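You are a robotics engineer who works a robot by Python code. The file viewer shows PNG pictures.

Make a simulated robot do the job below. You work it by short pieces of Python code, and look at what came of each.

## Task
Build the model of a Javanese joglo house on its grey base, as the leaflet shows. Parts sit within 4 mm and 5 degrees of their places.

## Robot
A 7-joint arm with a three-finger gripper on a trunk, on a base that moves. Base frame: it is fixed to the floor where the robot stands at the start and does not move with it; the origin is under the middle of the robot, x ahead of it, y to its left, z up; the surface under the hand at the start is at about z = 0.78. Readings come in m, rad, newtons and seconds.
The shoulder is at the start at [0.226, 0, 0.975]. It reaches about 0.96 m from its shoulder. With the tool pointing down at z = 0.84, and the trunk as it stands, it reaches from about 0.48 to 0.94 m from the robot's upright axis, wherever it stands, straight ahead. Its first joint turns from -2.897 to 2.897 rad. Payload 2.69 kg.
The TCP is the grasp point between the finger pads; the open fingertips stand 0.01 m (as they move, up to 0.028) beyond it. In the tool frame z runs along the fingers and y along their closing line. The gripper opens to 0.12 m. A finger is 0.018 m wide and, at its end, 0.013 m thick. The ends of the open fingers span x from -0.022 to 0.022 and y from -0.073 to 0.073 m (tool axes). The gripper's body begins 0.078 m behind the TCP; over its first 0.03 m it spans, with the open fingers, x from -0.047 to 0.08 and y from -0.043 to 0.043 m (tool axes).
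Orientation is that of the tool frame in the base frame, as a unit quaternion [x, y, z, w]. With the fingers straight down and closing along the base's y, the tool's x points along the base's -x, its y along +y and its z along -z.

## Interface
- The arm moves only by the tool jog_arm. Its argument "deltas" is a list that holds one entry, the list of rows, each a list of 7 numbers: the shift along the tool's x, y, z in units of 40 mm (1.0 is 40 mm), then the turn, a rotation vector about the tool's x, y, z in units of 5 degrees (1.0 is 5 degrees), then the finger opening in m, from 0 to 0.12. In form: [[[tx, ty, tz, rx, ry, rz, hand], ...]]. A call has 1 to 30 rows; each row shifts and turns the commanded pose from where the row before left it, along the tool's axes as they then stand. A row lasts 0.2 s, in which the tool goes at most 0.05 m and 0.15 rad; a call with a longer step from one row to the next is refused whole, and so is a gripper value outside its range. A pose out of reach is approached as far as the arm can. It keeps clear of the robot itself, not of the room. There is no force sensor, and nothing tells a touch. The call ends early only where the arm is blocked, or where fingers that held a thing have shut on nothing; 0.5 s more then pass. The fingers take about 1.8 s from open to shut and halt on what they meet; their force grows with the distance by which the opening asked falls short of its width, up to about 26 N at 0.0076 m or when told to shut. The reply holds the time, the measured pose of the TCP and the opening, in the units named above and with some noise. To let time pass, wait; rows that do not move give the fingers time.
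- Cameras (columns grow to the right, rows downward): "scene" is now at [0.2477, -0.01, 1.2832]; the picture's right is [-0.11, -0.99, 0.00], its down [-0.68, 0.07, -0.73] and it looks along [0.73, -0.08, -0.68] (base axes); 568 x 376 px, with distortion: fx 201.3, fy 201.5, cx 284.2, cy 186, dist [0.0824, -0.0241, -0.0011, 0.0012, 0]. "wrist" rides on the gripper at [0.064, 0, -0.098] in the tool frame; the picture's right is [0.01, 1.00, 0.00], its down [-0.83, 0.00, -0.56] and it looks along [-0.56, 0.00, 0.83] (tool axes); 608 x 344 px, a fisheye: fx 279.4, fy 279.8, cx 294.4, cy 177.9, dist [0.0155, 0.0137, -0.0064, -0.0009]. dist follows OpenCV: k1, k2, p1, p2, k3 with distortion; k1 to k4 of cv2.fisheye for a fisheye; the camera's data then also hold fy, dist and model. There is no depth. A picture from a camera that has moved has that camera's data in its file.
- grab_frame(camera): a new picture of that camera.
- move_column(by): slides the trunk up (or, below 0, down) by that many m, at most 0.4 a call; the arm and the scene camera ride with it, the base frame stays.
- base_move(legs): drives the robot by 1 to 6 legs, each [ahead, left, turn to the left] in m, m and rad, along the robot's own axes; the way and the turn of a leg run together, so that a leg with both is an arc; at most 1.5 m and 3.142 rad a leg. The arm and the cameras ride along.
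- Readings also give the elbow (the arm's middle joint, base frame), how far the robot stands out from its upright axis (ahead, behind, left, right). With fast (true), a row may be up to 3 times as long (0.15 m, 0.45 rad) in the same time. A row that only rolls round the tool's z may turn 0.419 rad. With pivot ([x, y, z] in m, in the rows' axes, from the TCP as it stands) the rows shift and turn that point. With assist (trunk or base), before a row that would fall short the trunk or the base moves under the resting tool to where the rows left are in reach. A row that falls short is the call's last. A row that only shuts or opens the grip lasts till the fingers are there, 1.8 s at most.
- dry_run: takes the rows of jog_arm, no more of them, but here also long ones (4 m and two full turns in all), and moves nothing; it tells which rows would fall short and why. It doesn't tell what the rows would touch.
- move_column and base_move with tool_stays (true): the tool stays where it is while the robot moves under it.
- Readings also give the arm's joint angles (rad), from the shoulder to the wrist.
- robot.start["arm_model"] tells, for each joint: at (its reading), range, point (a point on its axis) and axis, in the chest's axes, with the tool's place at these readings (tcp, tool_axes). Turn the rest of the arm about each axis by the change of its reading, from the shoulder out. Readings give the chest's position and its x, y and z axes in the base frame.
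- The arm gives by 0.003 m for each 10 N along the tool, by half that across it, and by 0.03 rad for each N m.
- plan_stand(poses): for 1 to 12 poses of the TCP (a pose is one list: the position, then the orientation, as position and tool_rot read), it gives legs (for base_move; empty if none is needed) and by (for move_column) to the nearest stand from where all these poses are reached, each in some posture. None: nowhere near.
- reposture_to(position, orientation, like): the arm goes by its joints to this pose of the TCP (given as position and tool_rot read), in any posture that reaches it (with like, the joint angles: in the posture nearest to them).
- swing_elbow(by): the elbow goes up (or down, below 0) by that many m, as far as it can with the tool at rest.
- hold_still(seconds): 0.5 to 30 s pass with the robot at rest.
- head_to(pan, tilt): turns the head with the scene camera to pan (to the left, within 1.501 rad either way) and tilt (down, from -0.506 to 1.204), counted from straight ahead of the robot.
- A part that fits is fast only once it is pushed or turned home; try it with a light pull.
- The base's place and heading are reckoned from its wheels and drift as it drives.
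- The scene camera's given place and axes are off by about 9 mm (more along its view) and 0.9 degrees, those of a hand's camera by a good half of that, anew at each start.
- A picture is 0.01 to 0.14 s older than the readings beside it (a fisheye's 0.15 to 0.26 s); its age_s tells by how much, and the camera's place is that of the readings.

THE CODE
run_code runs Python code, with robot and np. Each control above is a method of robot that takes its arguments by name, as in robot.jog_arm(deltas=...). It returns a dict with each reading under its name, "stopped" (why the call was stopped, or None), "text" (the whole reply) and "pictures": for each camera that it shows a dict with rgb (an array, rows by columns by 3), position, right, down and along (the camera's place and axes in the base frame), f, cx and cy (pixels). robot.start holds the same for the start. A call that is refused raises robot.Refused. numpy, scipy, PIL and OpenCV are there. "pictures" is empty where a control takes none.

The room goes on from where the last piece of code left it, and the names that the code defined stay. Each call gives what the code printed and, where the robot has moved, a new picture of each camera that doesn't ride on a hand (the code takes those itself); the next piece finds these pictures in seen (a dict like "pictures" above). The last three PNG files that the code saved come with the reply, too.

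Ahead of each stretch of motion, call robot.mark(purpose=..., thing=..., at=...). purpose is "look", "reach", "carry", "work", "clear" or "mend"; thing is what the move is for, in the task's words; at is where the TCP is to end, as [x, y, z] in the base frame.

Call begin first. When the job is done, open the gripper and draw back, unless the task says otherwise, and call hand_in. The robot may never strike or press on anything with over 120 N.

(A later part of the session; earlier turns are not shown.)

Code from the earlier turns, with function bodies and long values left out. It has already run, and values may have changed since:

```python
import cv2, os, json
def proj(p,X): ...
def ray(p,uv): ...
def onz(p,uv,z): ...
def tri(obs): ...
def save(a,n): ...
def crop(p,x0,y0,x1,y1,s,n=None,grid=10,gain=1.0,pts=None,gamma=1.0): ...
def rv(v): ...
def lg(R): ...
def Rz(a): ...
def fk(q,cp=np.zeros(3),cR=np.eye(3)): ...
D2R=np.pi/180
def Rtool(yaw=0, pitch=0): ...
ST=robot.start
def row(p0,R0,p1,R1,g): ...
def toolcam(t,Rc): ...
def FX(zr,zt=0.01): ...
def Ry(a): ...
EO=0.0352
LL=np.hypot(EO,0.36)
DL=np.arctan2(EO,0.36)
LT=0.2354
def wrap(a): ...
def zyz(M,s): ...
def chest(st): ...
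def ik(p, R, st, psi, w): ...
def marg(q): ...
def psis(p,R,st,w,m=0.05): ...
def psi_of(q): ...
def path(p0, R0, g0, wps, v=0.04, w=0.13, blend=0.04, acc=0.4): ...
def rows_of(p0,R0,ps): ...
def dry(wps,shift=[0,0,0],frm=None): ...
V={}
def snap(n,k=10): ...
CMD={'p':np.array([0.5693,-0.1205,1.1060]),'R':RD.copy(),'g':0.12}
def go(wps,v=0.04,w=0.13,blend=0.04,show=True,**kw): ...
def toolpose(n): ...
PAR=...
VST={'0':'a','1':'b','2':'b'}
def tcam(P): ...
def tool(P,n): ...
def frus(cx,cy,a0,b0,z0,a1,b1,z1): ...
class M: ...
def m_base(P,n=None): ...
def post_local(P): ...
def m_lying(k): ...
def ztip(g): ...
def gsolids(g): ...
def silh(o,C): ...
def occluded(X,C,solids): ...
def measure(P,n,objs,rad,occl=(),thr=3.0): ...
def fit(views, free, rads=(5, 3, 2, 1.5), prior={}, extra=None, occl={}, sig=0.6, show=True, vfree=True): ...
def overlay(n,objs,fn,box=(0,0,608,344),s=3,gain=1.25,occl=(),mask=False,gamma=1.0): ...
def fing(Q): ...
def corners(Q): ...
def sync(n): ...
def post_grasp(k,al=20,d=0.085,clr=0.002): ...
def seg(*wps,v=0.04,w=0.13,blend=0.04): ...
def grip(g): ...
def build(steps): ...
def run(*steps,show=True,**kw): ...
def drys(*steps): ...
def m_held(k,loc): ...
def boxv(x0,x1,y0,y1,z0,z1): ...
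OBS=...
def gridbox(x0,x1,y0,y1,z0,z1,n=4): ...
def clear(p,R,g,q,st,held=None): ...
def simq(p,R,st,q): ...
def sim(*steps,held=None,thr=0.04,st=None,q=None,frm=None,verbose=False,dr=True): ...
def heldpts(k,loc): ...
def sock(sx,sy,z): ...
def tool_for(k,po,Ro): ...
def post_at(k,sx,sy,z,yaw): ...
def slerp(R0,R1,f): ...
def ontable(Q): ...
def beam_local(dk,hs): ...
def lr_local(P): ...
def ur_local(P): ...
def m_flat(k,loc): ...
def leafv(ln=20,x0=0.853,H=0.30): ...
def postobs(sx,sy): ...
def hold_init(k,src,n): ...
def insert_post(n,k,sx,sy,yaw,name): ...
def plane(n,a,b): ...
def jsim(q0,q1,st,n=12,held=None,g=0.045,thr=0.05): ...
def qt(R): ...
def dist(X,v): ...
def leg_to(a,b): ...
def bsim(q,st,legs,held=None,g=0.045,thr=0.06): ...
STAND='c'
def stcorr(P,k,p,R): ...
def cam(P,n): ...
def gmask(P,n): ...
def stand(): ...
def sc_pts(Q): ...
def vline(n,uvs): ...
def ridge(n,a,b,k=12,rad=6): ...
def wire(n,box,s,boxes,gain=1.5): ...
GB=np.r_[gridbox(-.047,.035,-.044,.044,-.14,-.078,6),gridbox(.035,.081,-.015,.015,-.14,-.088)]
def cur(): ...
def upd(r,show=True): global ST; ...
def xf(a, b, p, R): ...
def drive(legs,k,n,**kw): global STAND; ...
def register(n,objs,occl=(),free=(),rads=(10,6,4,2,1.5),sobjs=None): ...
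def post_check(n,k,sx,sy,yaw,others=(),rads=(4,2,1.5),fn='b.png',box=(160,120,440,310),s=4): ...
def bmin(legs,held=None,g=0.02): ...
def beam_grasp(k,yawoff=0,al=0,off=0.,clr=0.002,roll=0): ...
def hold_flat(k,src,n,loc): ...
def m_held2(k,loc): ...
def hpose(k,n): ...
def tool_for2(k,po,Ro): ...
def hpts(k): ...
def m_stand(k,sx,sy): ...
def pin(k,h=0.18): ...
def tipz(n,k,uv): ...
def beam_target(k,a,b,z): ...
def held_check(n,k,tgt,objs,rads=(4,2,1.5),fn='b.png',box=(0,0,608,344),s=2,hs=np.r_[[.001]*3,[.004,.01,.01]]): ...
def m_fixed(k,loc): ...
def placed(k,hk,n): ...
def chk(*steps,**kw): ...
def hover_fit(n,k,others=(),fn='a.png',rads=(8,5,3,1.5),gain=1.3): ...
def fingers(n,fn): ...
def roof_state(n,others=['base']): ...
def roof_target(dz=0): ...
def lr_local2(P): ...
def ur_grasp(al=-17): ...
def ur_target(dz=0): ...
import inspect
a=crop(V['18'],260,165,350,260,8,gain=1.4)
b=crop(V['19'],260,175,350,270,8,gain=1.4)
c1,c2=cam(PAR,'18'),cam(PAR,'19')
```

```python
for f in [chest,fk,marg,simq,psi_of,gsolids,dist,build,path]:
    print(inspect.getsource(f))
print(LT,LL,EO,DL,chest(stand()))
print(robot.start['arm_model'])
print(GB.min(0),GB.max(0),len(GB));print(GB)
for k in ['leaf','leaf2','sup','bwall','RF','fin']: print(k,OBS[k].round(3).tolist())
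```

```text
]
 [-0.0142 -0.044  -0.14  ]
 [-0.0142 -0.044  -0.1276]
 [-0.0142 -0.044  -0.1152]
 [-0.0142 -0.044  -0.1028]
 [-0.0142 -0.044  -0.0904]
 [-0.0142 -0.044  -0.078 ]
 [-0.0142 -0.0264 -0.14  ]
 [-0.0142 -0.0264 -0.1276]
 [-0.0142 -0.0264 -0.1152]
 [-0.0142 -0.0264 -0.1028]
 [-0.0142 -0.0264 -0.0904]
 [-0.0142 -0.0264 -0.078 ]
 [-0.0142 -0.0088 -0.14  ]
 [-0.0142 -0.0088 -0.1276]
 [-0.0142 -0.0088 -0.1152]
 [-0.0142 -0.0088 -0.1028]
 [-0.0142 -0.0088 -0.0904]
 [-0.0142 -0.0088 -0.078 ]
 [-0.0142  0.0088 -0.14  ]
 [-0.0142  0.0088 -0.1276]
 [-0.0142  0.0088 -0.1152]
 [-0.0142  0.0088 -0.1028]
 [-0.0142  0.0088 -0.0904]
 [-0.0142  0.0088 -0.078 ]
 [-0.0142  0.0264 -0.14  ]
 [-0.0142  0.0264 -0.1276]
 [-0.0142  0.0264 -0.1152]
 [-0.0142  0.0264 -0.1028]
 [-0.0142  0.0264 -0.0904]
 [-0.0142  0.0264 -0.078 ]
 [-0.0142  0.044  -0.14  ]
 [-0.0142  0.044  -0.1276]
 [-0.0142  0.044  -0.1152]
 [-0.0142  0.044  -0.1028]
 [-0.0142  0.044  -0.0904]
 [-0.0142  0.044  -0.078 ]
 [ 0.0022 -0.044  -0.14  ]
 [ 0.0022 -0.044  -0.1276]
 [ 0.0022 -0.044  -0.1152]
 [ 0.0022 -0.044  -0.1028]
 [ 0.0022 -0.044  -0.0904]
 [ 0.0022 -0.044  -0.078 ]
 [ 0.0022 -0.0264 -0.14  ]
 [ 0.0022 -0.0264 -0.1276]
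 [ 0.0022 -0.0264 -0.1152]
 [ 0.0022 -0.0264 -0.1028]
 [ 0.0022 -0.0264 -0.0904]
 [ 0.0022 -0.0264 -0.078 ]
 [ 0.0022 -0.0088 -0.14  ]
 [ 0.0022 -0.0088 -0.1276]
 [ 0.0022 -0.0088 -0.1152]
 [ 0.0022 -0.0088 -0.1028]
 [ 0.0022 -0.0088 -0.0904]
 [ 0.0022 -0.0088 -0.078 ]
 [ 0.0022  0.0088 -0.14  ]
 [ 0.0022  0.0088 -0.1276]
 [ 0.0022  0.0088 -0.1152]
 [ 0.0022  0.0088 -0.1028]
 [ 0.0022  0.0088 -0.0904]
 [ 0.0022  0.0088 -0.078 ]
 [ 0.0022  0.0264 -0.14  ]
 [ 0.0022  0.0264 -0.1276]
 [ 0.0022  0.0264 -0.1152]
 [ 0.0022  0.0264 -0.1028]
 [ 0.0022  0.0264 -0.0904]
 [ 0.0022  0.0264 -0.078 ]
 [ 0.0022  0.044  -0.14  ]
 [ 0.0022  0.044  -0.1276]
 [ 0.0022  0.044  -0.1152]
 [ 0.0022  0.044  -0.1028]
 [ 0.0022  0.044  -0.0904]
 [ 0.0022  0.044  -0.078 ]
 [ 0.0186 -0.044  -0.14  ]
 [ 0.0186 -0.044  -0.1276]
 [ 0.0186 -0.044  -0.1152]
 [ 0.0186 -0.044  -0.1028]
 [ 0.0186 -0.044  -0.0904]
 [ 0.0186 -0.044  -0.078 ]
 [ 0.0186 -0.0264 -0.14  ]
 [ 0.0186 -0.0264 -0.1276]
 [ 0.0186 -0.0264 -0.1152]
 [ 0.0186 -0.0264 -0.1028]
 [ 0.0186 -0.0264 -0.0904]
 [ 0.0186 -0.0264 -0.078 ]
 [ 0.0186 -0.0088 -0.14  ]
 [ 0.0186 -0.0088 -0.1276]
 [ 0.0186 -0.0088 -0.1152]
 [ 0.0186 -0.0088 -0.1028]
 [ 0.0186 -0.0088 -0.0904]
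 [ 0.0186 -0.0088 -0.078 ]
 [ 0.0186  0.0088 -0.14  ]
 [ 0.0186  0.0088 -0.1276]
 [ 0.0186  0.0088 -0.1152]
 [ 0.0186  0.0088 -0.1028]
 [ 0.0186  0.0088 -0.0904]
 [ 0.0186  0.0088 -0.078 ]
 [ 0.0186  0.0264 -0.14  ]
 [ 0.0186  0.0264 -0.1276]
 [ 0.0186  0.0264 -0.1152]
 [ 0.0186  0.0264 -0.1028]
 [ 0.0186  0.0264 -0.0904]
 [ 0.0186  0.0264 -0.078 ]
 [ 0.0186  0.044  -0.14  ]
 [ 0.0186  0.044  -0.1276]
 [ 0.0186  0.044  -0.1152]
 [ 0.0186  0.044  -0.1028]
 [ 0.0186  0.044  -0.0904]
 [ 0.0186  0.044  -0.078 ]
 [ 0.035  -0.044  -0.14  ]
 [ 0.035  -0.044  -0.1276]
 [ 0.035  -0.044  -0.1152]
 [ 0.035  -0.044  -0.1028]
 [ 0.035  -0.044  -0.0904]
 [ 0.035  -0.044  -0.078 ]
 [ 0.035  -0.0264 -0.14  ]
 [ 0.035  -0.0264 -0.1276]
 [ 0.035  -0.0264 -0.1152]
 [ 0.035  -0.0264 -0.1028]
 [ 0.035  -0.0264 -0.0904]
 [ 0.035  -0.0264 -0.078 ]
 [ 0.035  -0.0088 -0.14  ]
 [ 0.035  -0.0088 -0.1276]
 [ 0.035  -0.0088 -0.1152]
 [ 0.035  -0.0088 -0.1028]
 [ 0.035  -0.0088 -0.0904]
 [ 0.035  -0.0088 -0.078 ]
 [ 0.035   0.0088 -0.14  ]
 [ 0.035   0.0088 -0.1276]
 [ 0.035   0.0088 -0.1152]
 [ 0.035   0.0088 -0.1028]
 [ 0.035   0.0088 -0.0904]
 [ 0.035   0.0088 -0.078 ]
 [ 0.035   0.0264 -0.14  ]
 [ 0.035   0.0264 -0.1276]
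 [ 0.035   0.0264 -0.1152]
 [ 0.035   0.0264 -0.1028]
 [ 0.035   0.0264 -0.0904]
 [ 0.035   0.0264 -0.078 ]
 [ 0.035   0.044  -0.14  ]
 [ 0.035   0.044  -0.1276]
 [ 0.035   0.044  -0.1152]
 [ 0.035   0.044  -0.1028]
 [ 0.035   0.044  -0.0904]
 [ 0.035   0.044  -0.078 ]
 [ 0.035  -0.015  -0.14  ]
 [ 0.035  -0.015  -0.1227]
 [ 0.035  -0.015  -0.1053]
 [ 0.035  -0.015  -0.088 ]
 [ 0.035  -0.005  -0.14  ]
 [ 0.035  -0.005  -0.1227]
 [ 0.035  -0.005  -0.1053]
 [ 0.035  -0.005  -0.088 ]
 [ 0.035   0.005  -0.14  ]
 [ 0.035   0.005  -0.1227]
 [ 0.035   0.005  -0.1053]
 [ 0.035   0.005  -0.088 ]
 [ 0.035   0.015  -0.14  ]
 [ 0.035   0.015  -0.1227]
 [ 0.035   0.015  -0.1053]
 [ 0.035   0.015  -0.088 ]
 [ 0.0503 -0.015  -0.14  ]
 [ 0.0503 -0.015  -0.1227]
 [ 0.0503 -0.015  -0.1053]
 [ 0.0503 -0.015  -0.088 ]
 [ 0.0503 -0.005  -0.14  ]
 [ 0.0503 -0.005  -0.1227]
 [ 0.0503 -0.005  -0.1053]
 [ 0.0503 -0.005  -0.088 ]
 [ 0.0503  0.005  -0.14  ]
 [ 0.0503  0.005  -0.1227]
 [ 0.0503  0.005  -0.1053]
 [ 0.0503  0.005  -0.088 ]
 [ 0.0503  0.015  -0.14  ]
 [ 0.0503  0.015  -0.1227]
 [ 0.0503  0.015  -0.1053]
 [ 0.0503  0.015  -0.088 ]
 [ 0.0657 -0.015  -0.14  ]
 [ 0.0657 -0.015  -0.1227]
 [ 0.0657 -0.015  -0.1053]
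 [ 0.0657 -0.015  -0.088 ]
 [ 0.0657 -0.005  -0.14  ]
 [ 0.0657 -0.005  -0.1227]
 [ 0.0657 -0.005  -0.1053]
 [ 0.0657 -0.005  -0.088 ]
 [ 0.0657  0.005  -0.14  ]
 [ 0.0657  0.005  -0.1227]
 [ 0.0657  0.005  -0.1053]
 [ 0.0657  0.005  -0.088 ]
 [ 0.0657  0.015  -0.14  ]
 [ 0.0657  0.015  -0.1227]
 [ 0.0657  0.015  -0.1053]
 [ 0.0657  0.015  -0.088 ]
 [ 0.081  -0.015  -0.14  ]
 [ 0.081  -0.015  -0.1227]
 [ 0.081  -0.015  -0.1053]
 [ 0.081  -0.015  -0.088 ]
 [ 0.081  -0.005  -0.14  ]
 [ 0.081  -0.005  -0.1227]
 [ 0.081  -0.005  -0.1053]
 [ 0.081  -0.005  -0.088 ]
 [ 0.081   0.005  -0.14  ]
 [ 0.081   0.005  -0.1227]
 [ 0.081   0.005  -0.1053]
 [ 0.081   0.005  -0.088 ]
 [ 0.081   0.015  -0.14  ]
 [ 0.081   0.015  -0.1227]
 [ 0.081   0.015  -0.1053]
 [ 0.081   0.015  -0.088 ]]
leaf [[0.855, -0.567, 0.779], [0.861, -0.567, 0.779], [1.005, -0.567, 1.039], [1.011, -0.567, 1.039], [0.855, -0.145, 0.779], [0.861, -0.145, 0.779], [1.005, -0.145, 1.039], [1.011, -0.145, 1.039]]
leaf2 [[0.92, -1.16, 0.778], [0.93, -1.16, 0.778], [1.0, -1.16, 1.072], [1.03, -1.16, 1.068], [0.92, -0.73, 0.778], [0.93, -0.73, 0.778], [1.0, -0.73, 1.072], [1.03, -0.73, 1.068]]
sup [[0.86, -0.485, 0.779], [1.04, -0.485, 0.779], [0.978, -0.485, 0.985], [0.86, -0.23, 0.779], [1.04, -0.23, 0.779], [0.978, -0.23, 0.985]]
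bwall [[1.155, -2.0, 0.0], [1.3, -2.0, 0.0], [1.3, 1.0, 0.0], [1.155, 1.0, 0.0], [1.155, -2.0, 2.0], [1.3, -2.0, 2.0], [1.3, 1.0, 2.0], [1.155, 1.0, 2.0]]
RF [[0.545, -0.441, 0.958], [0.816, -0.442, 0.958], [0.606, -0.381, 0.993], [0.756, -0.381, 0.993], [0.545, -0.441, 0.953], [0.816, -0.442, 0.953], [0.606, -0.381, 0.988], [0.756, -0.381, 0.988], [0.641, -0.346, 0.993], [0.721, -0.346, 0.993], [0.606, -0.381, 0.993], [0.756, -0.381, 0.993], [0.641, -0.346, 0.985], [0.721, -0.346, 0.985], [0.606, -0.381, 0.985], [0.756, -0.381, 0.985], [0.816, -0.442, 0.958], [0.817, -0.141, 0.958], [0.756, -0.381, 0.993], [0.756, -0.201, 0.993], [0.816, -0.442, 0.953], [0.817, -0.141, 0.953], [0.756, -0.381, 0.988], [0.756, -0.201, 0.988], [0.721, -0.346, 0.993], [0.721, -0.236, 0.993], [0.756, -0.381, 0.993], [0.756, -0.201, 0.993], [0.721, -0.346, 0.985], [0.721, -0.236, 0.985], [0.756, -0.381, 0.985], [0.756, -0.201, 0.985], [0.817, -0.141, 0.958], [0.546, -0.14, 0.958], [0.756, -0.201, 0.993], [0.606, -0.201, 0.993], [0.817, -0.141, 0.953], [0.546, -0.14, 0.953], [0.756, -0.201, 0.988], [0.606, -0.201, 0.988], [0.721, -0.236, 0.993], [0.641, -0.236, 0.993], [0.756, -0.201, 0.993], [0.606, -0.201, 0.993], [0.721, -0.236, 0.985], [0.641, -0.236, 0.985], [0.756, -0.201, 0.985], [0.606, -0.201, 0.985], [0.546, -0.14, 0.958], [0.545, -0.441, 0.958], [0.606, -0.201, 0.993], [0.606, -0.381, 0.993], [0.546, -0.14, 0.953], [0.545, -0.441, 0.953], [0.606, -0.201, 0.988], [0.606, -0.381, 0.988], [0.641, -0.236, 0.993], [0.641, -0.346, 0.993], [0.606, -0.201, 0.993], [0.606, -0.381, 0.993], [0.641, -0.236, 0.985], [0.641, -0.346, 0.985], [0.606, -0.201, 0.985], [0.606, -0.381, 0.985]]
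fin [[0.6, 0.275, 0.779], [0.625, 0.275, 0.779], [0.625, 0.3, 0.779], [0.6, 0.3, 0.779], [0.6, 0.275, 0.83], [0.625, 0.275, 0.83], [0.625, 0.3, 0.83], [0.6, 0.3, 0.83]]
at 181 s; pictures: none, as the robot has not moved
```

```python
print(LT,LL,EO,DL,chest(stand()))
print(robot.start['arm_model'])
print({k:v for k,v in ST.items() if k not in('pictures','text')})
```

```text
0.2354 0.3617167952970943 0.0352 0.09746795181854248 (array([0.2903, 0.0468, 1.0342]), array([[ 1.    ,  0.0041,  0.    ],
       [-0.0041,  1.    ,  0.    ],
       [ 0.    ,  0.    ,  1.    ]]))
{'at': [0.8683, 2.0724, -0.90827, 1.78303, -0.87005, 2.00992, -1.88862], 'range': [[-2.86234, 2.86234], [-1.15192, 2.16421], [-2.56563, 2.56563], [0.03491, 2.56563], [-2.86234, 2.86234], [-2.00713, 2.00713], [-3.00197, 3.00197]], 'point': [[0.1, 0.0, 0.1], [0.1, 0.0, 0.0], [0.1612, -0.0723, 0.0519], [0.3184, -0.215, 0.1921], [0.3735, -0.1336, 0.2618], [0.4426, 0.0769, 0.3661], [0.4427, 0.0769, 0.2961]], 'axis': [[0.0, 0.0, -1.0], [-0.7633, -0.6461, 0.0], [0.5665, -0.6692, 0.4809], [-0.7144, -0.108, 0.6913], [0.2822, 0.8596, 0.4259], [-0.95, 0.3121, -0.0004], [0.0006, 0.0007, -1.0]], 'slides': [False, False, False, False, False, False, False], 'tcp': [0.4428, 0.077, 0.1307], 'tool_axes': [[-1.0, -0.0004, -0.0006], [-0.0004, 1.0, 0.0007], [0.0006, 0.0007, -1.0]]}
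{'stopped': None, 'time': 181.1, 'position': [0.6721, -0.2975, 1.1275], 'tool_rot': [0.989, -0.01, 0.15, 0.003], 'gripper_width': 0.0841, 'joint angles': [1.915, 1.854, -0.923, 1.778, -1.129, 1.805, 0.077], 'elbow': [0.3003, -0.286, 1.1532], "joints allow a turn about the tool's z of": [0.524, -3.142], 'trunk travel left (down, up)': [-0.611, 0.003], 'robot x, y, heading': [0.173, 0.0443, -0.023], 'stands out': [0.558, 0.306, 0.306, 0.411], 'chest position': [0.2944, 0.044, 1.0342], 'chest axes': [[0.9997, -0.0226, 0.0005], [0.0226, 0.9997, -0.0002], [-0.0005, 0.0002, 1.0]], 'head pan, tilt': [-0.11, 0.75]}
at 181 s; pictures: none, as the robot has not moved
```

```python
def armview(n,box,s,r=(0.055,0.045)):
    st=V[n]['st'];c=cam(PAR,n);a=crop(V[n],*box,s,grid=20,gain=1.5)
    cp,cR=stcorr(PAR,VST[n[1:]],st['chest position'],np.array(st['chest axes']).T);p,R,J,AXS=fk(np.array(st['joint angles']),cp,cR)
    for x in [J[5],J[5]+(J[4]-J[5])*0.4,J[5]+(J[4]-J[5])*0.8,J[6]]:
        d=x-c['position'];d/=np.linalg.norm(d);e1=np.cross(d,[0,0,1]);e1/=np.linalg.norm(e1);e2=np.cross(d,e1);t=np.linspace(0,2*np.pi,40)
        for rr in (0.045,):
            u=proj(c,x+rr*(np.cos(t)[:,None]*e1+np.sin(t)[:,None]*e2));cv2.polylines(a,[((u-box[:2])*s).astype(np.int32)],True,(0,255,0),1)
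    u=proj(c,np.array([J[5]-AXS[5]*.05,J[5]+AXS[5]*.05]));cv2.polylines(a,[((u-box[:2])*s).astype(np.int32)],False,(255,0,0),1)
    print(n,p,J[5],J[3],R.round(2).tolist(),st['joint angles'])
    return a
save(armview('s19',(200,60,480,260),5),'a.png')
save(armview('s59',(100,0,568,300),3),'b.png')
save(armview('s43',(100,0,568,300),3),'c.png')
```

```text
s19 [ 1.0902 -0.2275  0.8165] [ 1.0895 -0.0984  1.0133] [ 0.7354 -0.0243  1.0175] [[-0.0, 1.0, 0.0], [0.84, 0.0, -0.55], [-0.55, 0.0, -0.84]] [1.361, 1.716, -1.824, 0.667, -1.861, 1.473, -1.644]
s59 [0.753  0.0478 0.8579] [0.7522 0.0486 1.0933] [ 0.5607 -0.2545  1.1418] [[1.0, -0.03, 0.0], [-0.03, -1.0, -0.0], [0.0, 0.0, -1.0]] [1.155, 1.873, -1.525, 2.276, -1.314, 1.412, 1.129]
s43 [0.767  0.3342 0.838 ] [0.7666 0.3345 1.0734] [0.5676 0.0334 1.0986] [[1.0, 0.07, 0.0], [0.07, -1.0, -0.0], [0.0, 0.0, -1.0]] [0.01, 1.766, -1.777, 1.119, -1.306, 1.475, 1.012]
at 181 s; pictures: a.png, b.png, c.png
```

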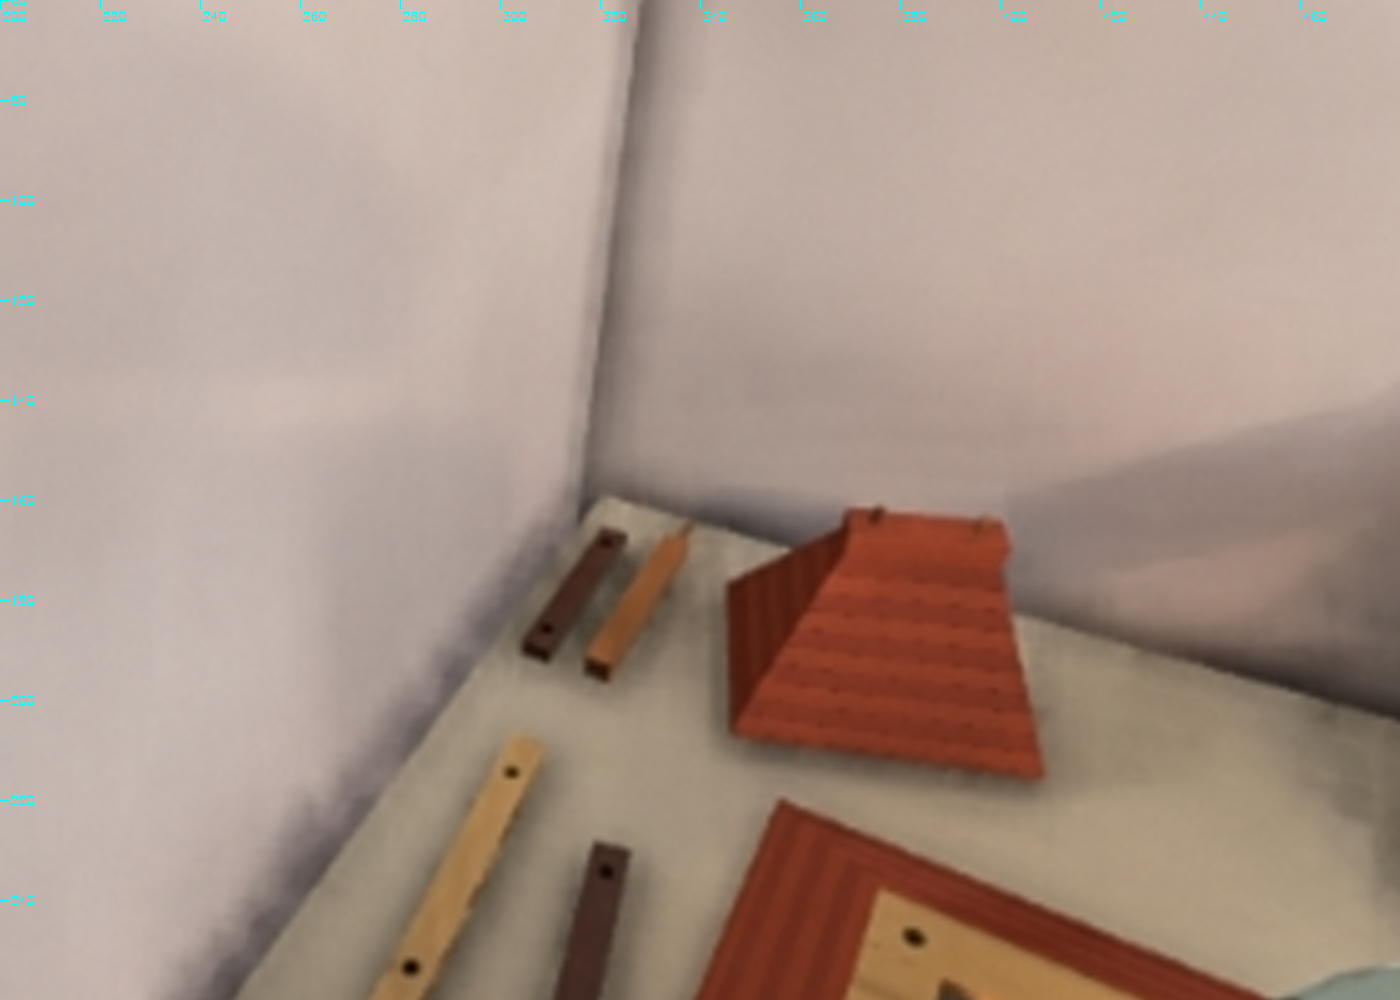

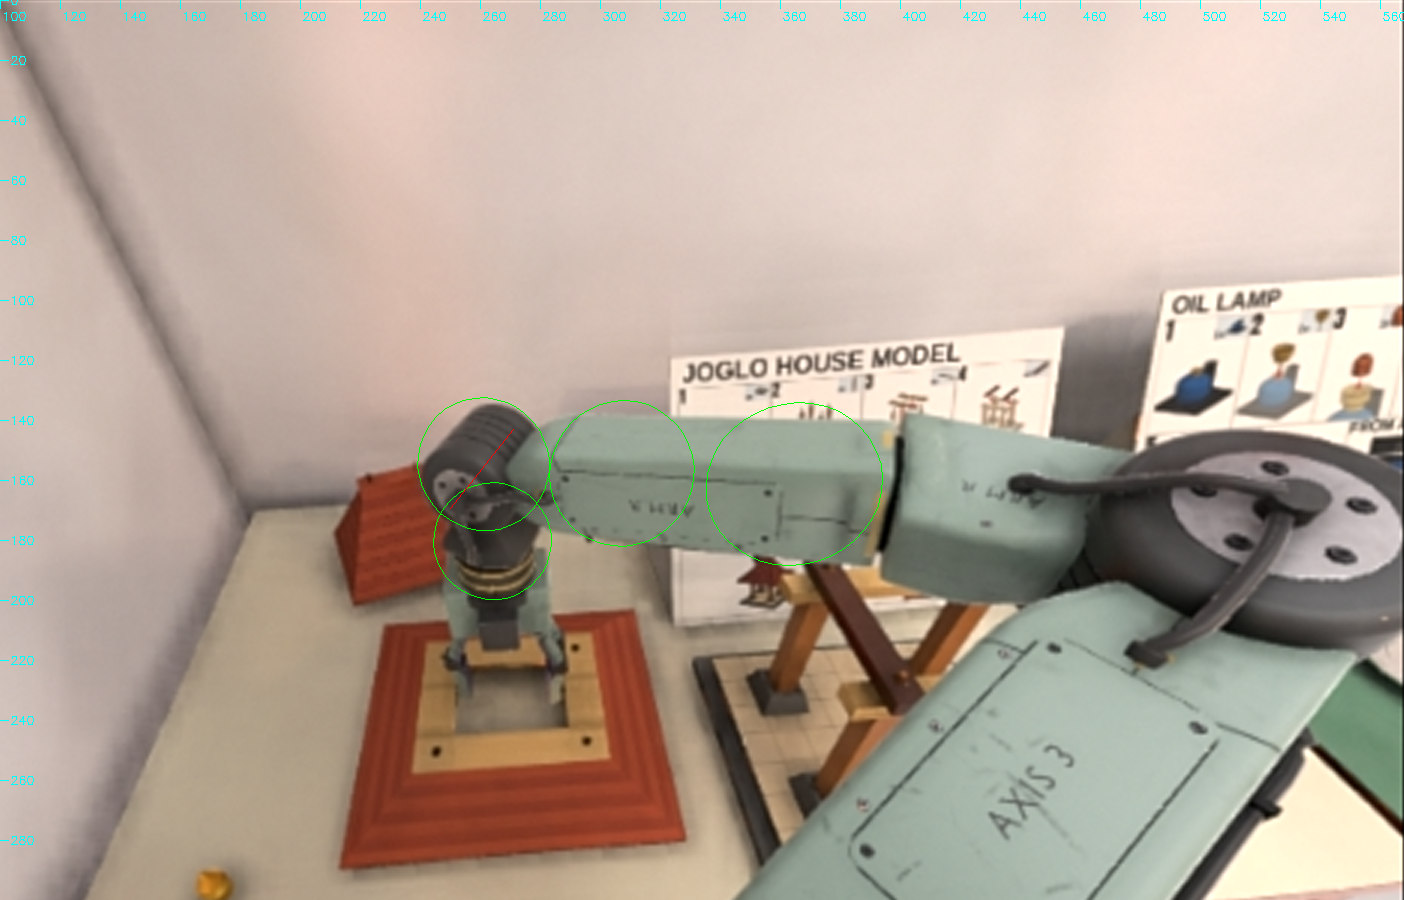

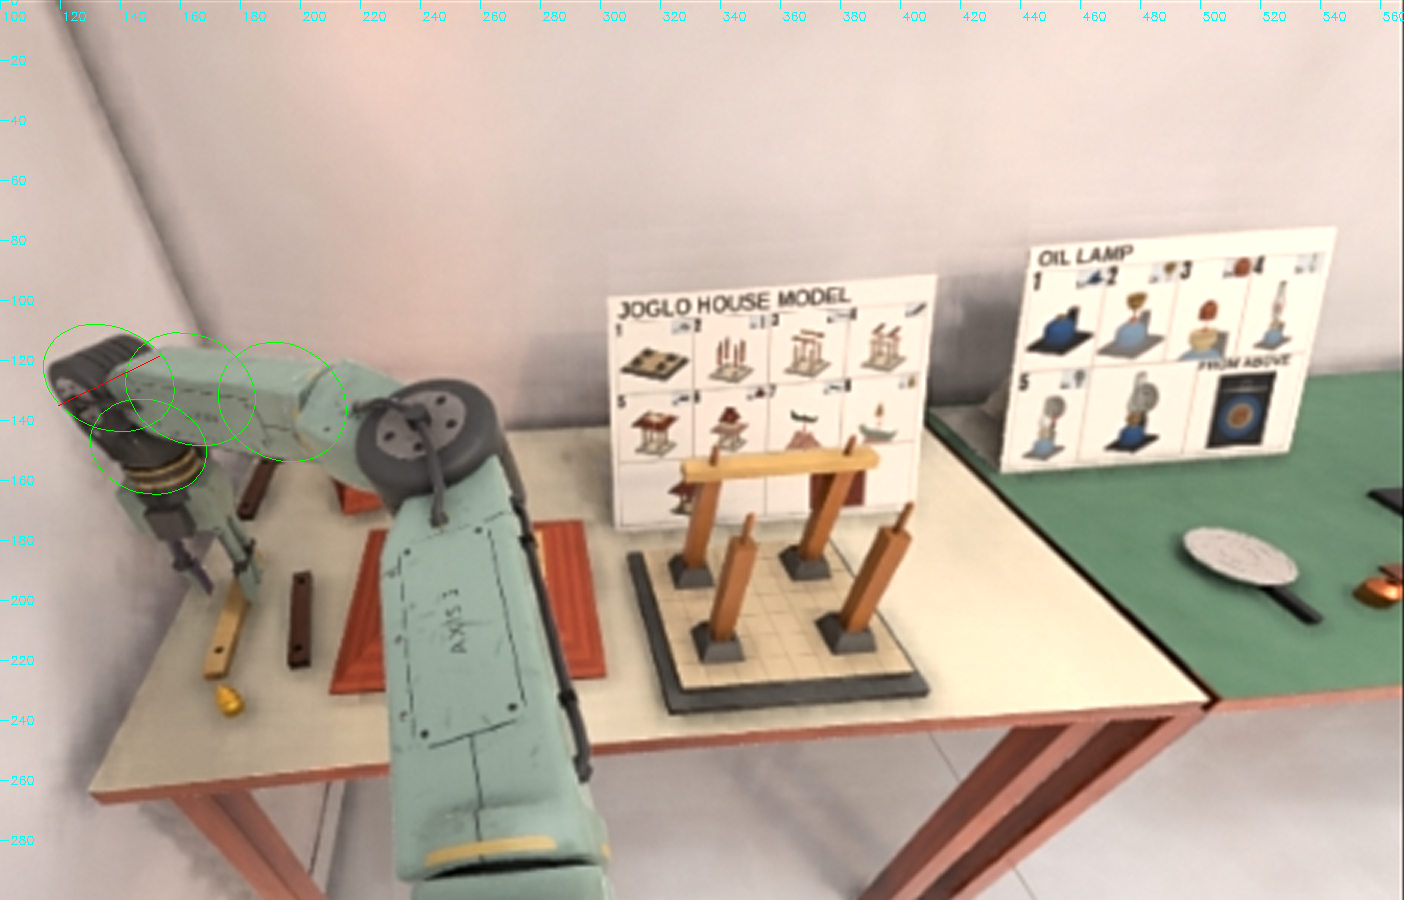

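```python
OBS['leaf2']=np.array([[x,y,z] for y in(-1.16,-0.73) for x,z in[(0.92,0.778),(0.93,0.778),(1.065,1.045),(1.08,1.045)]])
pU,RU=ur_target();UPo=ur_local(PAR).out(pU,RU);OBS['UP']=UPo['S'][0];OBS['UPb']=UPo['S'][1]
print(PAR['urd'],pU,UPo['S'][1])
TZ=PAR['tz'][0];RC=np.array([1.1045,-0.461,TZ]);RY=-4.0
def lean(R,a): return R@rv([a*D2R,0,0])
def rgrasp(c,yaw,off,tilt,ln=0,clr=0.0015):
    R=Rtool(-90+yaw,-tilt);d=Rz(yaw*D2R)@[0,1,0];R=rv(-d*ln*D2R)@R
    tip=c+d*off+[0,0,clr+0.022*np.sin(tilt*D2R)]
    return tip-R[:,2]*0.0275,R
def armclr(p,R,q,st,obs):
    _,_,P,_=fk(q,*chest(st));parts=dict(body=(GB[::3]@R.T+p,0),upper=(np.linspace(P[1],P[3],10),.06),fore=(np.linspace(P[3],P[5],30),.042),wrist=(np.linspace(P[5],p-R[:,2]*.15,4),.045))
    return min((dist(X,OBS[o]).min()-r,k,o) for k,(X,r) in parts.items() for o in obs)
for sy in(-0.35,-0.45,-0.55):
  for off,tilt in[(-0.02,15),(-0.02,20),(-0.035,15),(-0.035,20),(-0.045,20),(-0.045,25)]:
    st=[0.23,sy,0,1.034];p,R=rgrasp(RC,RY,off,tilt,3);o=[]
    for psi in(10,20,30,40,50,60,70):
        q=ik(p,R,st,psi,1)
        if q is not None: o.append((psi,int(armclr(p,R,q,st,['leaf','leaf2','UP','UPb','RF'])[0]*1000),round(marg(q),2)))
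    p2,R2=rgrasp(pU+[0,0,0.1276+0.02],0,off,tilt)
    print(sy,off,tilt,[(a,b,float(c)) for a,b,c in o],'wall',int(armclr(p,R,q,st,['bwall'])[0]*1000),'place',psis(p2,R2,st,1))
```

```text
[0.0742 0.0892 0.0088 0.013  0.0419 0.113  0.1276 0.0279 0.012  0.003 ] [ 0.6806 -0.2903  0.9837] [[ 0.6677 -0.3322  1.0967]
 [ 0.6937 -0.3322  1.0967]
 [ 0.6936 -0.2483  1.0967]
 [ 0.6676 -0.2484  1.0967]
 [ 0.6677 -0.3322  1.1113]
 [ 0.6937 -0.3322  1.1113]
 [ 0.6936 -0.2483  1.1113]
 [ 0.6676 -0.2484  1.1113]]
-0.35 -0.02 15 [(10, -10, -0.37), (20, -12, -0.18), (30, -14, 0.01), (40, -17, 0.19), (50, -21, 0.26), (60, -26, 0.33), (70, -31, 0.41)] wall 15 place [[80, 110]]
-0.35 -0.02 20 [(10, -16, -0.38), (20, -18, -0.18), (30, -20, 0.01), (40, -23, 0.19), (50, -27, 0.28), (60, -30, 0.35), (70, -33, 0.43)] wall 15 place [[80, 120]]
-0.35 -0.035 15 [(10, -11, -0.38), (20, -13, -0.18), (30, -15, 0.01), (40, -18, 0.19), (50, -22, 0.27), (60, -26, 0.34), (70, -31, 0.42)] wall 16 place [[80, 110]]
-0.35 -0.035 20 [(10, -17, -0.38), (20, -19, -0.18), (30, -20, 0.0), (40, -21, 0.18), (50, -22, 0.29), (60, -22, 0.36), (70, -22, 0.43)] wall 16 place [[80, 120]]
-0.35 -0.045 20 [(10, -17, -0.38), (20, -17, -0.19), (30, -16, 0.0), (40, -16, 0.18), (50, -15, 0.29), (60, -15, 0.36), (70, -14, 0.43)] wall 17 place [[80, 120]]
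-0.35 -0.045 25 [(10, -12, -0.38), (20, -9, -0.19), (30, -7, -0.01), (40, -4, 0.17), (50, -1, 0.32), (60, 0, 0.38), (70, 1, 0.45)] wall 18 place [[80, 125]]
-0.45 -0.02 15 [(10, -6, -0.37), (20, -8, -0.16), (30, -10, 0.04), (40, -13, 0.14), (50, -18, 0.22), (60, -23, 0.3), (70, -28, 0.39)] wall 15 place [[80, 110]]
-0.45 -0.02 20 [(10, -11, -0.37), (20, -13, -0.16), (30, -14, 0.03), (40, -15, 0.15), (50, -16, 0.23), (60, -17, 0.31), (70, -17, 0.4)] wall 15 place [[80, 120]]
-0.45 -0.035 15 [(10, -7, -0.37), (20, -9, -0.16), (30, -11, 0.03), (40, -13, 0.15), (50, -16, 0.22), (60, -18, 0.3), (70, -20, 0.39)] wall 16 place [[80, 110]]
-0.45 -0.035 20 [(10, -10, -0.37), (20, -9, -0.17), (30, -9, 0.03), (40, -8, 0.16), (50, -7, 0.23), (60, -7, 0.31), (70, -6, 0.4)] wall 16 place [[80, 120]]
-0.45 -0.045 20 [(10, -6, -0.37), (20, -5, -0.17), (30, -3, 0.03), (40, -2, 0.16), (50, 0, 0.23), (60, 0, 0.32), (70, 1, 0.41)] wall 17 place [[80, 120]]
-0.45 -0.045 25 [(10, 1, -0.37), (20, 5, -0.17), (30, 9, 0.02), (40, 12, 0.18), (50, 14, 0.25), (60, 17, 0.33), (70, 18, 0.42)] wall 18 place [[80, 130]]
-0.55 -0.02 15 [(10, -5, -0.36), (20, -6, -0.15), (30, -8, 0.04), (40, -11, 0.13), (50, -14, 0.21), (60, -17, 0.29), (70, -19, 0.39)] wall 15 place [[85, 105]]
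-0.55 -0.02 20 [(10, -9, -0.36), (20, -8, -0.16), (30, -8, 0.04), (40, -8, 0.13), (50, -7, 0.21), (60, -6, 0.3), (70, -6, 0.39)] wall 15 place [[80, 110]]
-0.55 -0.035 15 [(10, -5, -0.36), (20, -6, -0.15), (30, -7, 0.04), (40, -8, 0.13), (50, -8, 0.2), (60, -9, 0.29), (70, -9, 0.39)] wall 16 place [[85, 105]]
-0.55 -0.035 20 [(10, -4, -0.36), (20, -2, -0.16), (30, 0, 0.04), (40, 1, 0.13), (50, 2, 0.21), (60, 4, 0.3), (70, 5, 0.39)] wall 16 place [[80, 115]]
-0.55 -0.045 20 [(10, 0, -0.36), (20, 3, -0.16), (30, 6, 0.04), (40, 8, 0.13), (50, 10, 0.21), (60, 11, 0.3), (70, 12, 0.39)] wall 17 place [[80, 115]]
-0.55 -0.045 25 [(10, 12, -0.36), (20, 16, -0.16), (30, 20, 0.04), (40, 23, 0.14), (50, 26, 0.22), (60, 28, 0.31), (70, 29, 0.4)] wall 18 place [[80, 120]]
at 181 s; pictures: none, as the robot has not moved
```

```python
def leafpt(u,v): # u 0..1 left-right, v 0..1 top-bottom
    u=np.asarray(u,float);v=np.asarray(v,float);return np.stack([1.005-0.15*v,-0.147-0.42*u,1.039-0.26*v],-1)
sc=[]
for n in V:
    try: c=cam(PAR,n)
    except Exception as e: continue
    X=leafpt([0.55,0.95,0.95,0.55],[0.42,0.42,0.65,0.65]);cc=(X-c['position'])@c['R']
    if (cc[:,2]<0.05).any(): continue
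    u=proj(c,X);H,W=c['rgb'].shape[:2]
    if (u<0).any() or (u[:,0]>W).any() or (u[:,1]>H).any(): continue
    m=gmask(PAR,n);uc=u.mean(0).astype(int)
    sc.append((int(cv2.contourArea(u.astype(np.float32))),n,int(m[uc[1],uc[0]])))
sc.sort(reverse=True);print(sc[:20])
ims=[]
for _,n,_m in [s for s in sc if not s[2]][:6]:
    c=cam(PAR,n);uu,vv=np.meshgrid(np.linspace(0.45,1.02,720),np.linspace(0.33,0.75,380));u=proj(c,leafpt(uu,vv).reshape(-1,3)).reshape(380,720,2).astype(np.float32)
    a=cv2.remap(c['rgb'].astype(np.float32),u[...,0],u[...,1],cv2.INTER_CUBIC);a=np.clip(a*240/np.percentile(a,95),0,255).astype(np.uint8).copy();cv2.putText(a,n,(5,20),0,0.7,(255,0,0),2);ims.append(a)
save(np.concatenate([np.concatenate(ims[i:i+2],1) for i in(0,2,4)],0),'a.png')
```

```text
[(6353, '2', 1), (5430, '41', 1), (5279, '21', 0), (4780, '40', 1), (4730, '46', 0), (4703, '42', 1), (4231, '39', 1), (4216, '45', 0), (4202, '47', 0), (4043, '20', 0), (3851, '38', 0), (2183, '1', 0), (2152, '18', 1), (1513, 's27', 1), (1512, 's26', 1), (1510, 's20', 1), (1509, 's25', 1), (1509, 's22', 1), (1509, 's21', 1), (1503, 's23', 1)]
at 181 s; pictures: a.png
```

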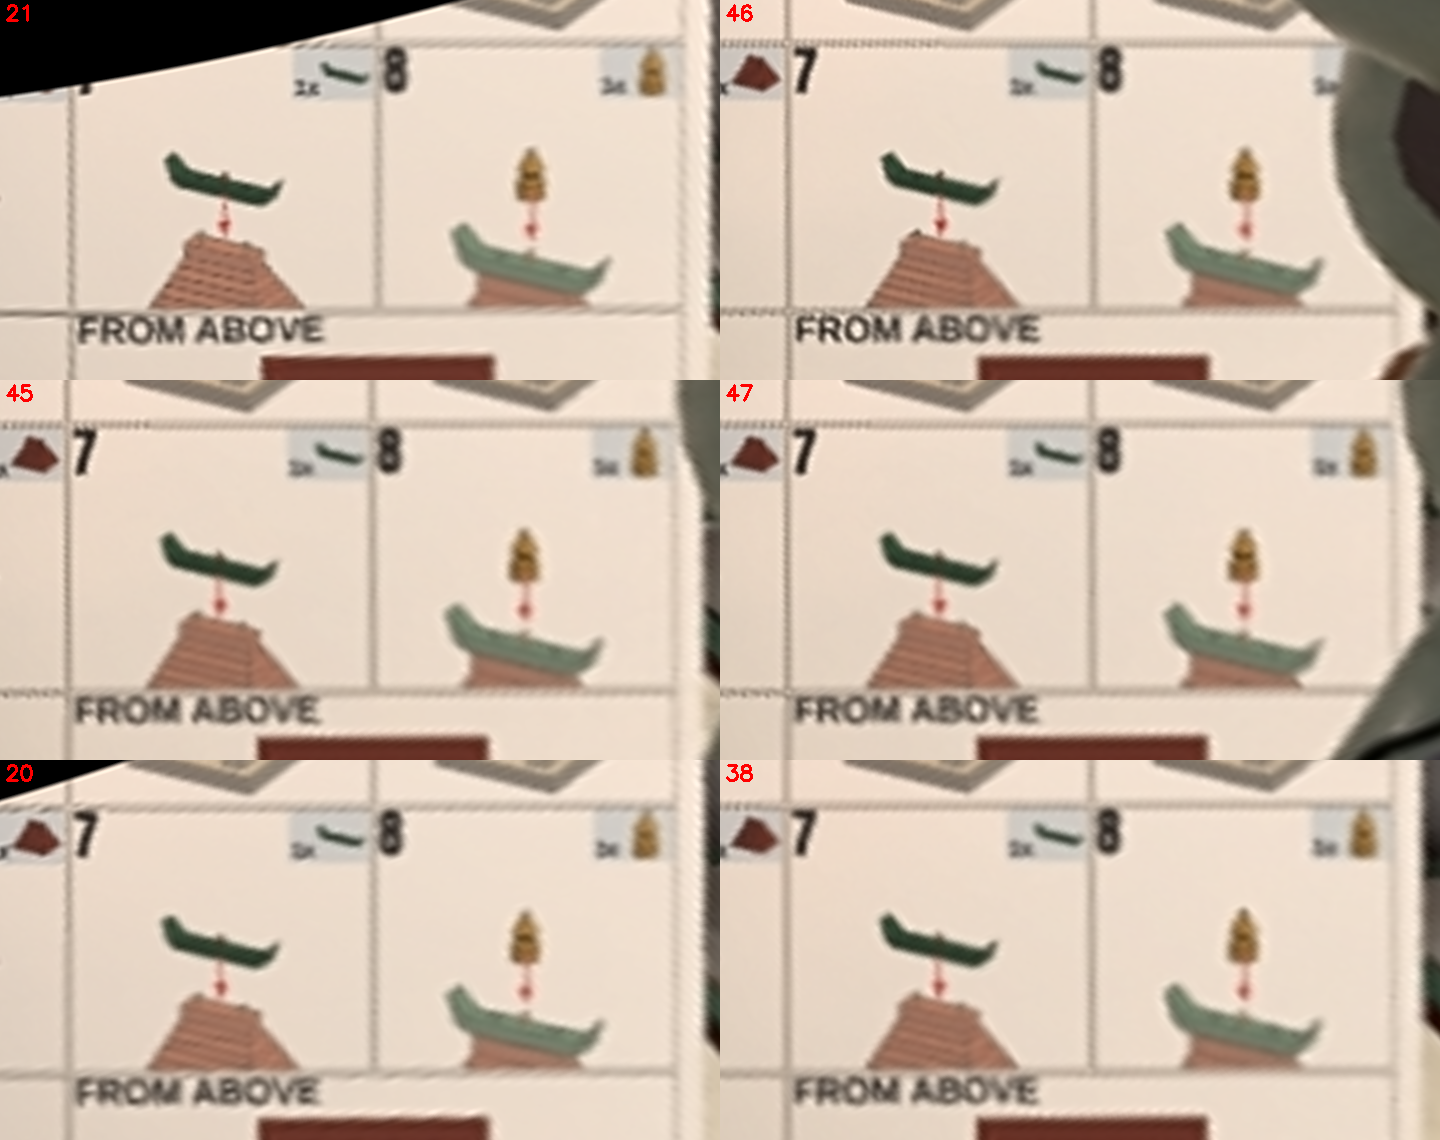

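```python
p0,R0=CMD['p'].copy(),CMD['R'].copy()
pA=np.array([0.76,-0.335,1.16]);RA=Rtool(210,-22)
S=[seg((p0+[0,0,.0025],None,None)),grip(0.104),seg((p0+[0,0,.04],None,None),(pA,RA,0.08),blend=0.02)]
qA=sim(*S,thr=0.025)
stB=[0.19,-0.27,0,1.034];pB,RB=xf(stand(),stB,pA,RA);print(pB)
for sy in(-0.27,-0.4,-0.55,-0.68): print(sy,psis(pB,RB,[0.19+(-0.27-sy)*0.08,sy,0,1.034],1))
for sx,sy in[(0.24,-0.58),(0.225,-0.65),(0.225,-0.72)]:
  for off,tilt in[(-0.035,20),(-0.042,18),(-0.042,22)]:
    st=[sx,sy,0,1.034];p,R=rgrasp(RC,RY,off,tilt,3);o=[]
    for psi in(40,50,60,70,80,90,100):
        q=ik(p,R,st,psi,1)
        if q is not None: o.append((psi,int(armclr(p,R,q,st,['leaf','leaf2','UP','UPb','RF'])[0]*1000)))
    print(sx,sy,off,tilt,o,psis([1.05,-0.62,1.06],R,st,1),psis([1.09,-0.58,0.98],R,st,1))
print(sorted(set(tuple(np.round(V[n]['st']['robot x, y, heading'],2).tolist()+V[n]['st']['head pan, tilt']) for n in V)))
```

```text
rows 8 end q [ 1.59  1.86 -0.96  1.27 -1.17  1.91 -0.58] psi 109 margin (np.float64(0.09), 8)
   ('fing', 'UP') [(1, 0)]
   ('fing', 'UPb') [(1, -4), (2, 14)]
(9, 'every row is in reach')
[ 0.7879 -0.6499  1.1598]
-0.27 [[85, 110]]
-0.4 [[85, 115]]
-0.55 [[80, 115]]
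-0.68 [[-80, -80], [80, 110]]
0.24 -0.58 -0.035 20 [(40, 5), (50, 7), (60, 8), (70, 9), (80, 10), (90, 10), (100, 10)] [[-75, -70], [70, 120]] [[-90, -60], [60, 130]]
0.24 -0.58 -0.042 18 [(40, 5), (50, 6), (60, 7), (70, 8), (80, 8), (90, 9), (100, 9)] [[-75, -70], [70, 115]] [[-90, -60], [60, 125]]
0.24 -0.58 -0.042 22 [(40, 15), (50, 17), (60, 19), (70, 21), (80, 22), (90, 22), (100, 23)] [[-70, -70], [70, 120]] [[-85, -60], [60, 130]]
0.225 -0.65 -0.035 20 [(40, 8), (50, 9), (60, 11), (70, 12), (80, 13), (90, 13), (100, 13)] [[-80, -70], [70, 120]] [[-95, -60], [60, 135]]
0.225 -0.65 -0.042 18 [(40, 7), (50, 9), (60, 10), (70, 11), (80, 11), (90, 12), (100, 12)] [[-80, -70], [70, 120]] [[-95, -60], [60, 130]]
0.225 -0.65 -0.042 22 [(40, 18), (50, 21), (60, 22), (70, 24), (80, 25), (90, 25), (100, 25)] [[-75, -70], [70, 125]] [[-90, -55], [55, 135]]
0.225 -0.72 -0.035 20 [(40, 11), (50, 13), (60, 14), (70, 16), (80, 16), (90, 17), (100, 17)] [[-80, -70], [70, 125]] [[-95, -55], [55, 135]]
0.225 -0.72 -0.042 18 [(40, 10), (50, 12), (60, 13), (70, 14), (80, 15), (90, 15), (100, 15)] [[-85, -70], [70, 120]] [[-100, -55], [55, 135]]
0.225 -0.72 -0.042 22 [(40, 22), (50, 24), (60, 26), (70, 27), (80, 28), (90, 28), (100, 28)] [[-80, -70], [70, 125]] [[-95, -55], [55, 140]]
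[(-0.13, 0.0, -0.01, -0.11, 0.75), (-0.01, 0.0, -0.02, -0.11, 0.75), (-0.01, 0.01, -0.01, -0.11, 0.75), (0.0, -0.2, -0.0, -0.11, 0.75), (0.0, -0.19, -0.0, -0.11, 0.75), (-0.0, -0.0, -0.0, -0.11, 0.75), (0.01, -0.04, 0.3, -0.11, 0.75), (0.17, 0.04, -0.02, -0.11, 0.75), (0.21, 0.02, 0.3, -0.11, 0.75), (0.27, 0.07, 0.6, -0.11, 0.75)]
at 181 s; pictures: scene
```

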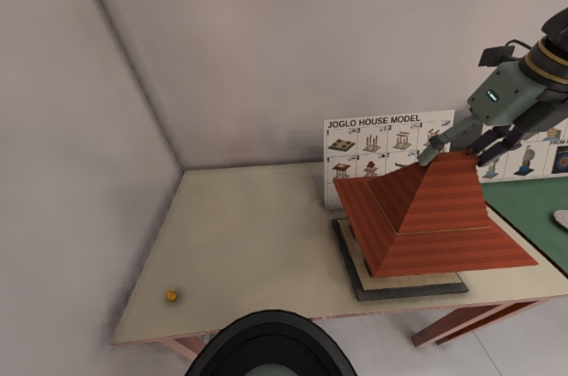

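```python
pA=np.array([0.75,-0.33,1.165]);RA=Rtool(205,-22)
S=[seg((p0+[0,0,.0025],None,None)),grip(0.104),seg((p0+[0,0,.047],None,None),(pA,RA,0.085),v=0.025,blend=0.015)]
chk(*S,thr=0.025)
robot.mark(purpose='clear',thing='upper roof',at=pA.tolist())
run(*S)
snap('73');VST['73']=STAND
crop(V['73'],0,0,608,344,2.4,'a.png',grid=40,gain=1.3);crop(V['s73'],300,110,568,320,5,'b.png',grid=20,gain=1.3)
```

```text
rows 8 end q [ 1.64  1.88 -0.97  1.33 -1.14  1.88 -0.48] psi 107 margin (np.float64(0.13), 7)
   ('fing', 'UP') [(1, 0), (2, 21)]
   ('fing', 'UPb') [(1, -4), (2, 11), (3, 25)]
(9, 'every row is in reach')
stopped None | t 183.9 p [ 0.7498 -0.3295  1.1642] g 0.0848 q [ 1.656  1.881 -0.974  1.351 -1.133  1.862 -0.475] psi 106 elbow [0.3884, -0.2991, 1.1608] stand [ 0.1639  0.0473 -0.004   1.0343]
 rows 9 err mm [-0.2  0.5 -0.8] deg [-0.06 -0.29 -0.32]
at 184 s; pictures: scene, a.png, b.png
```

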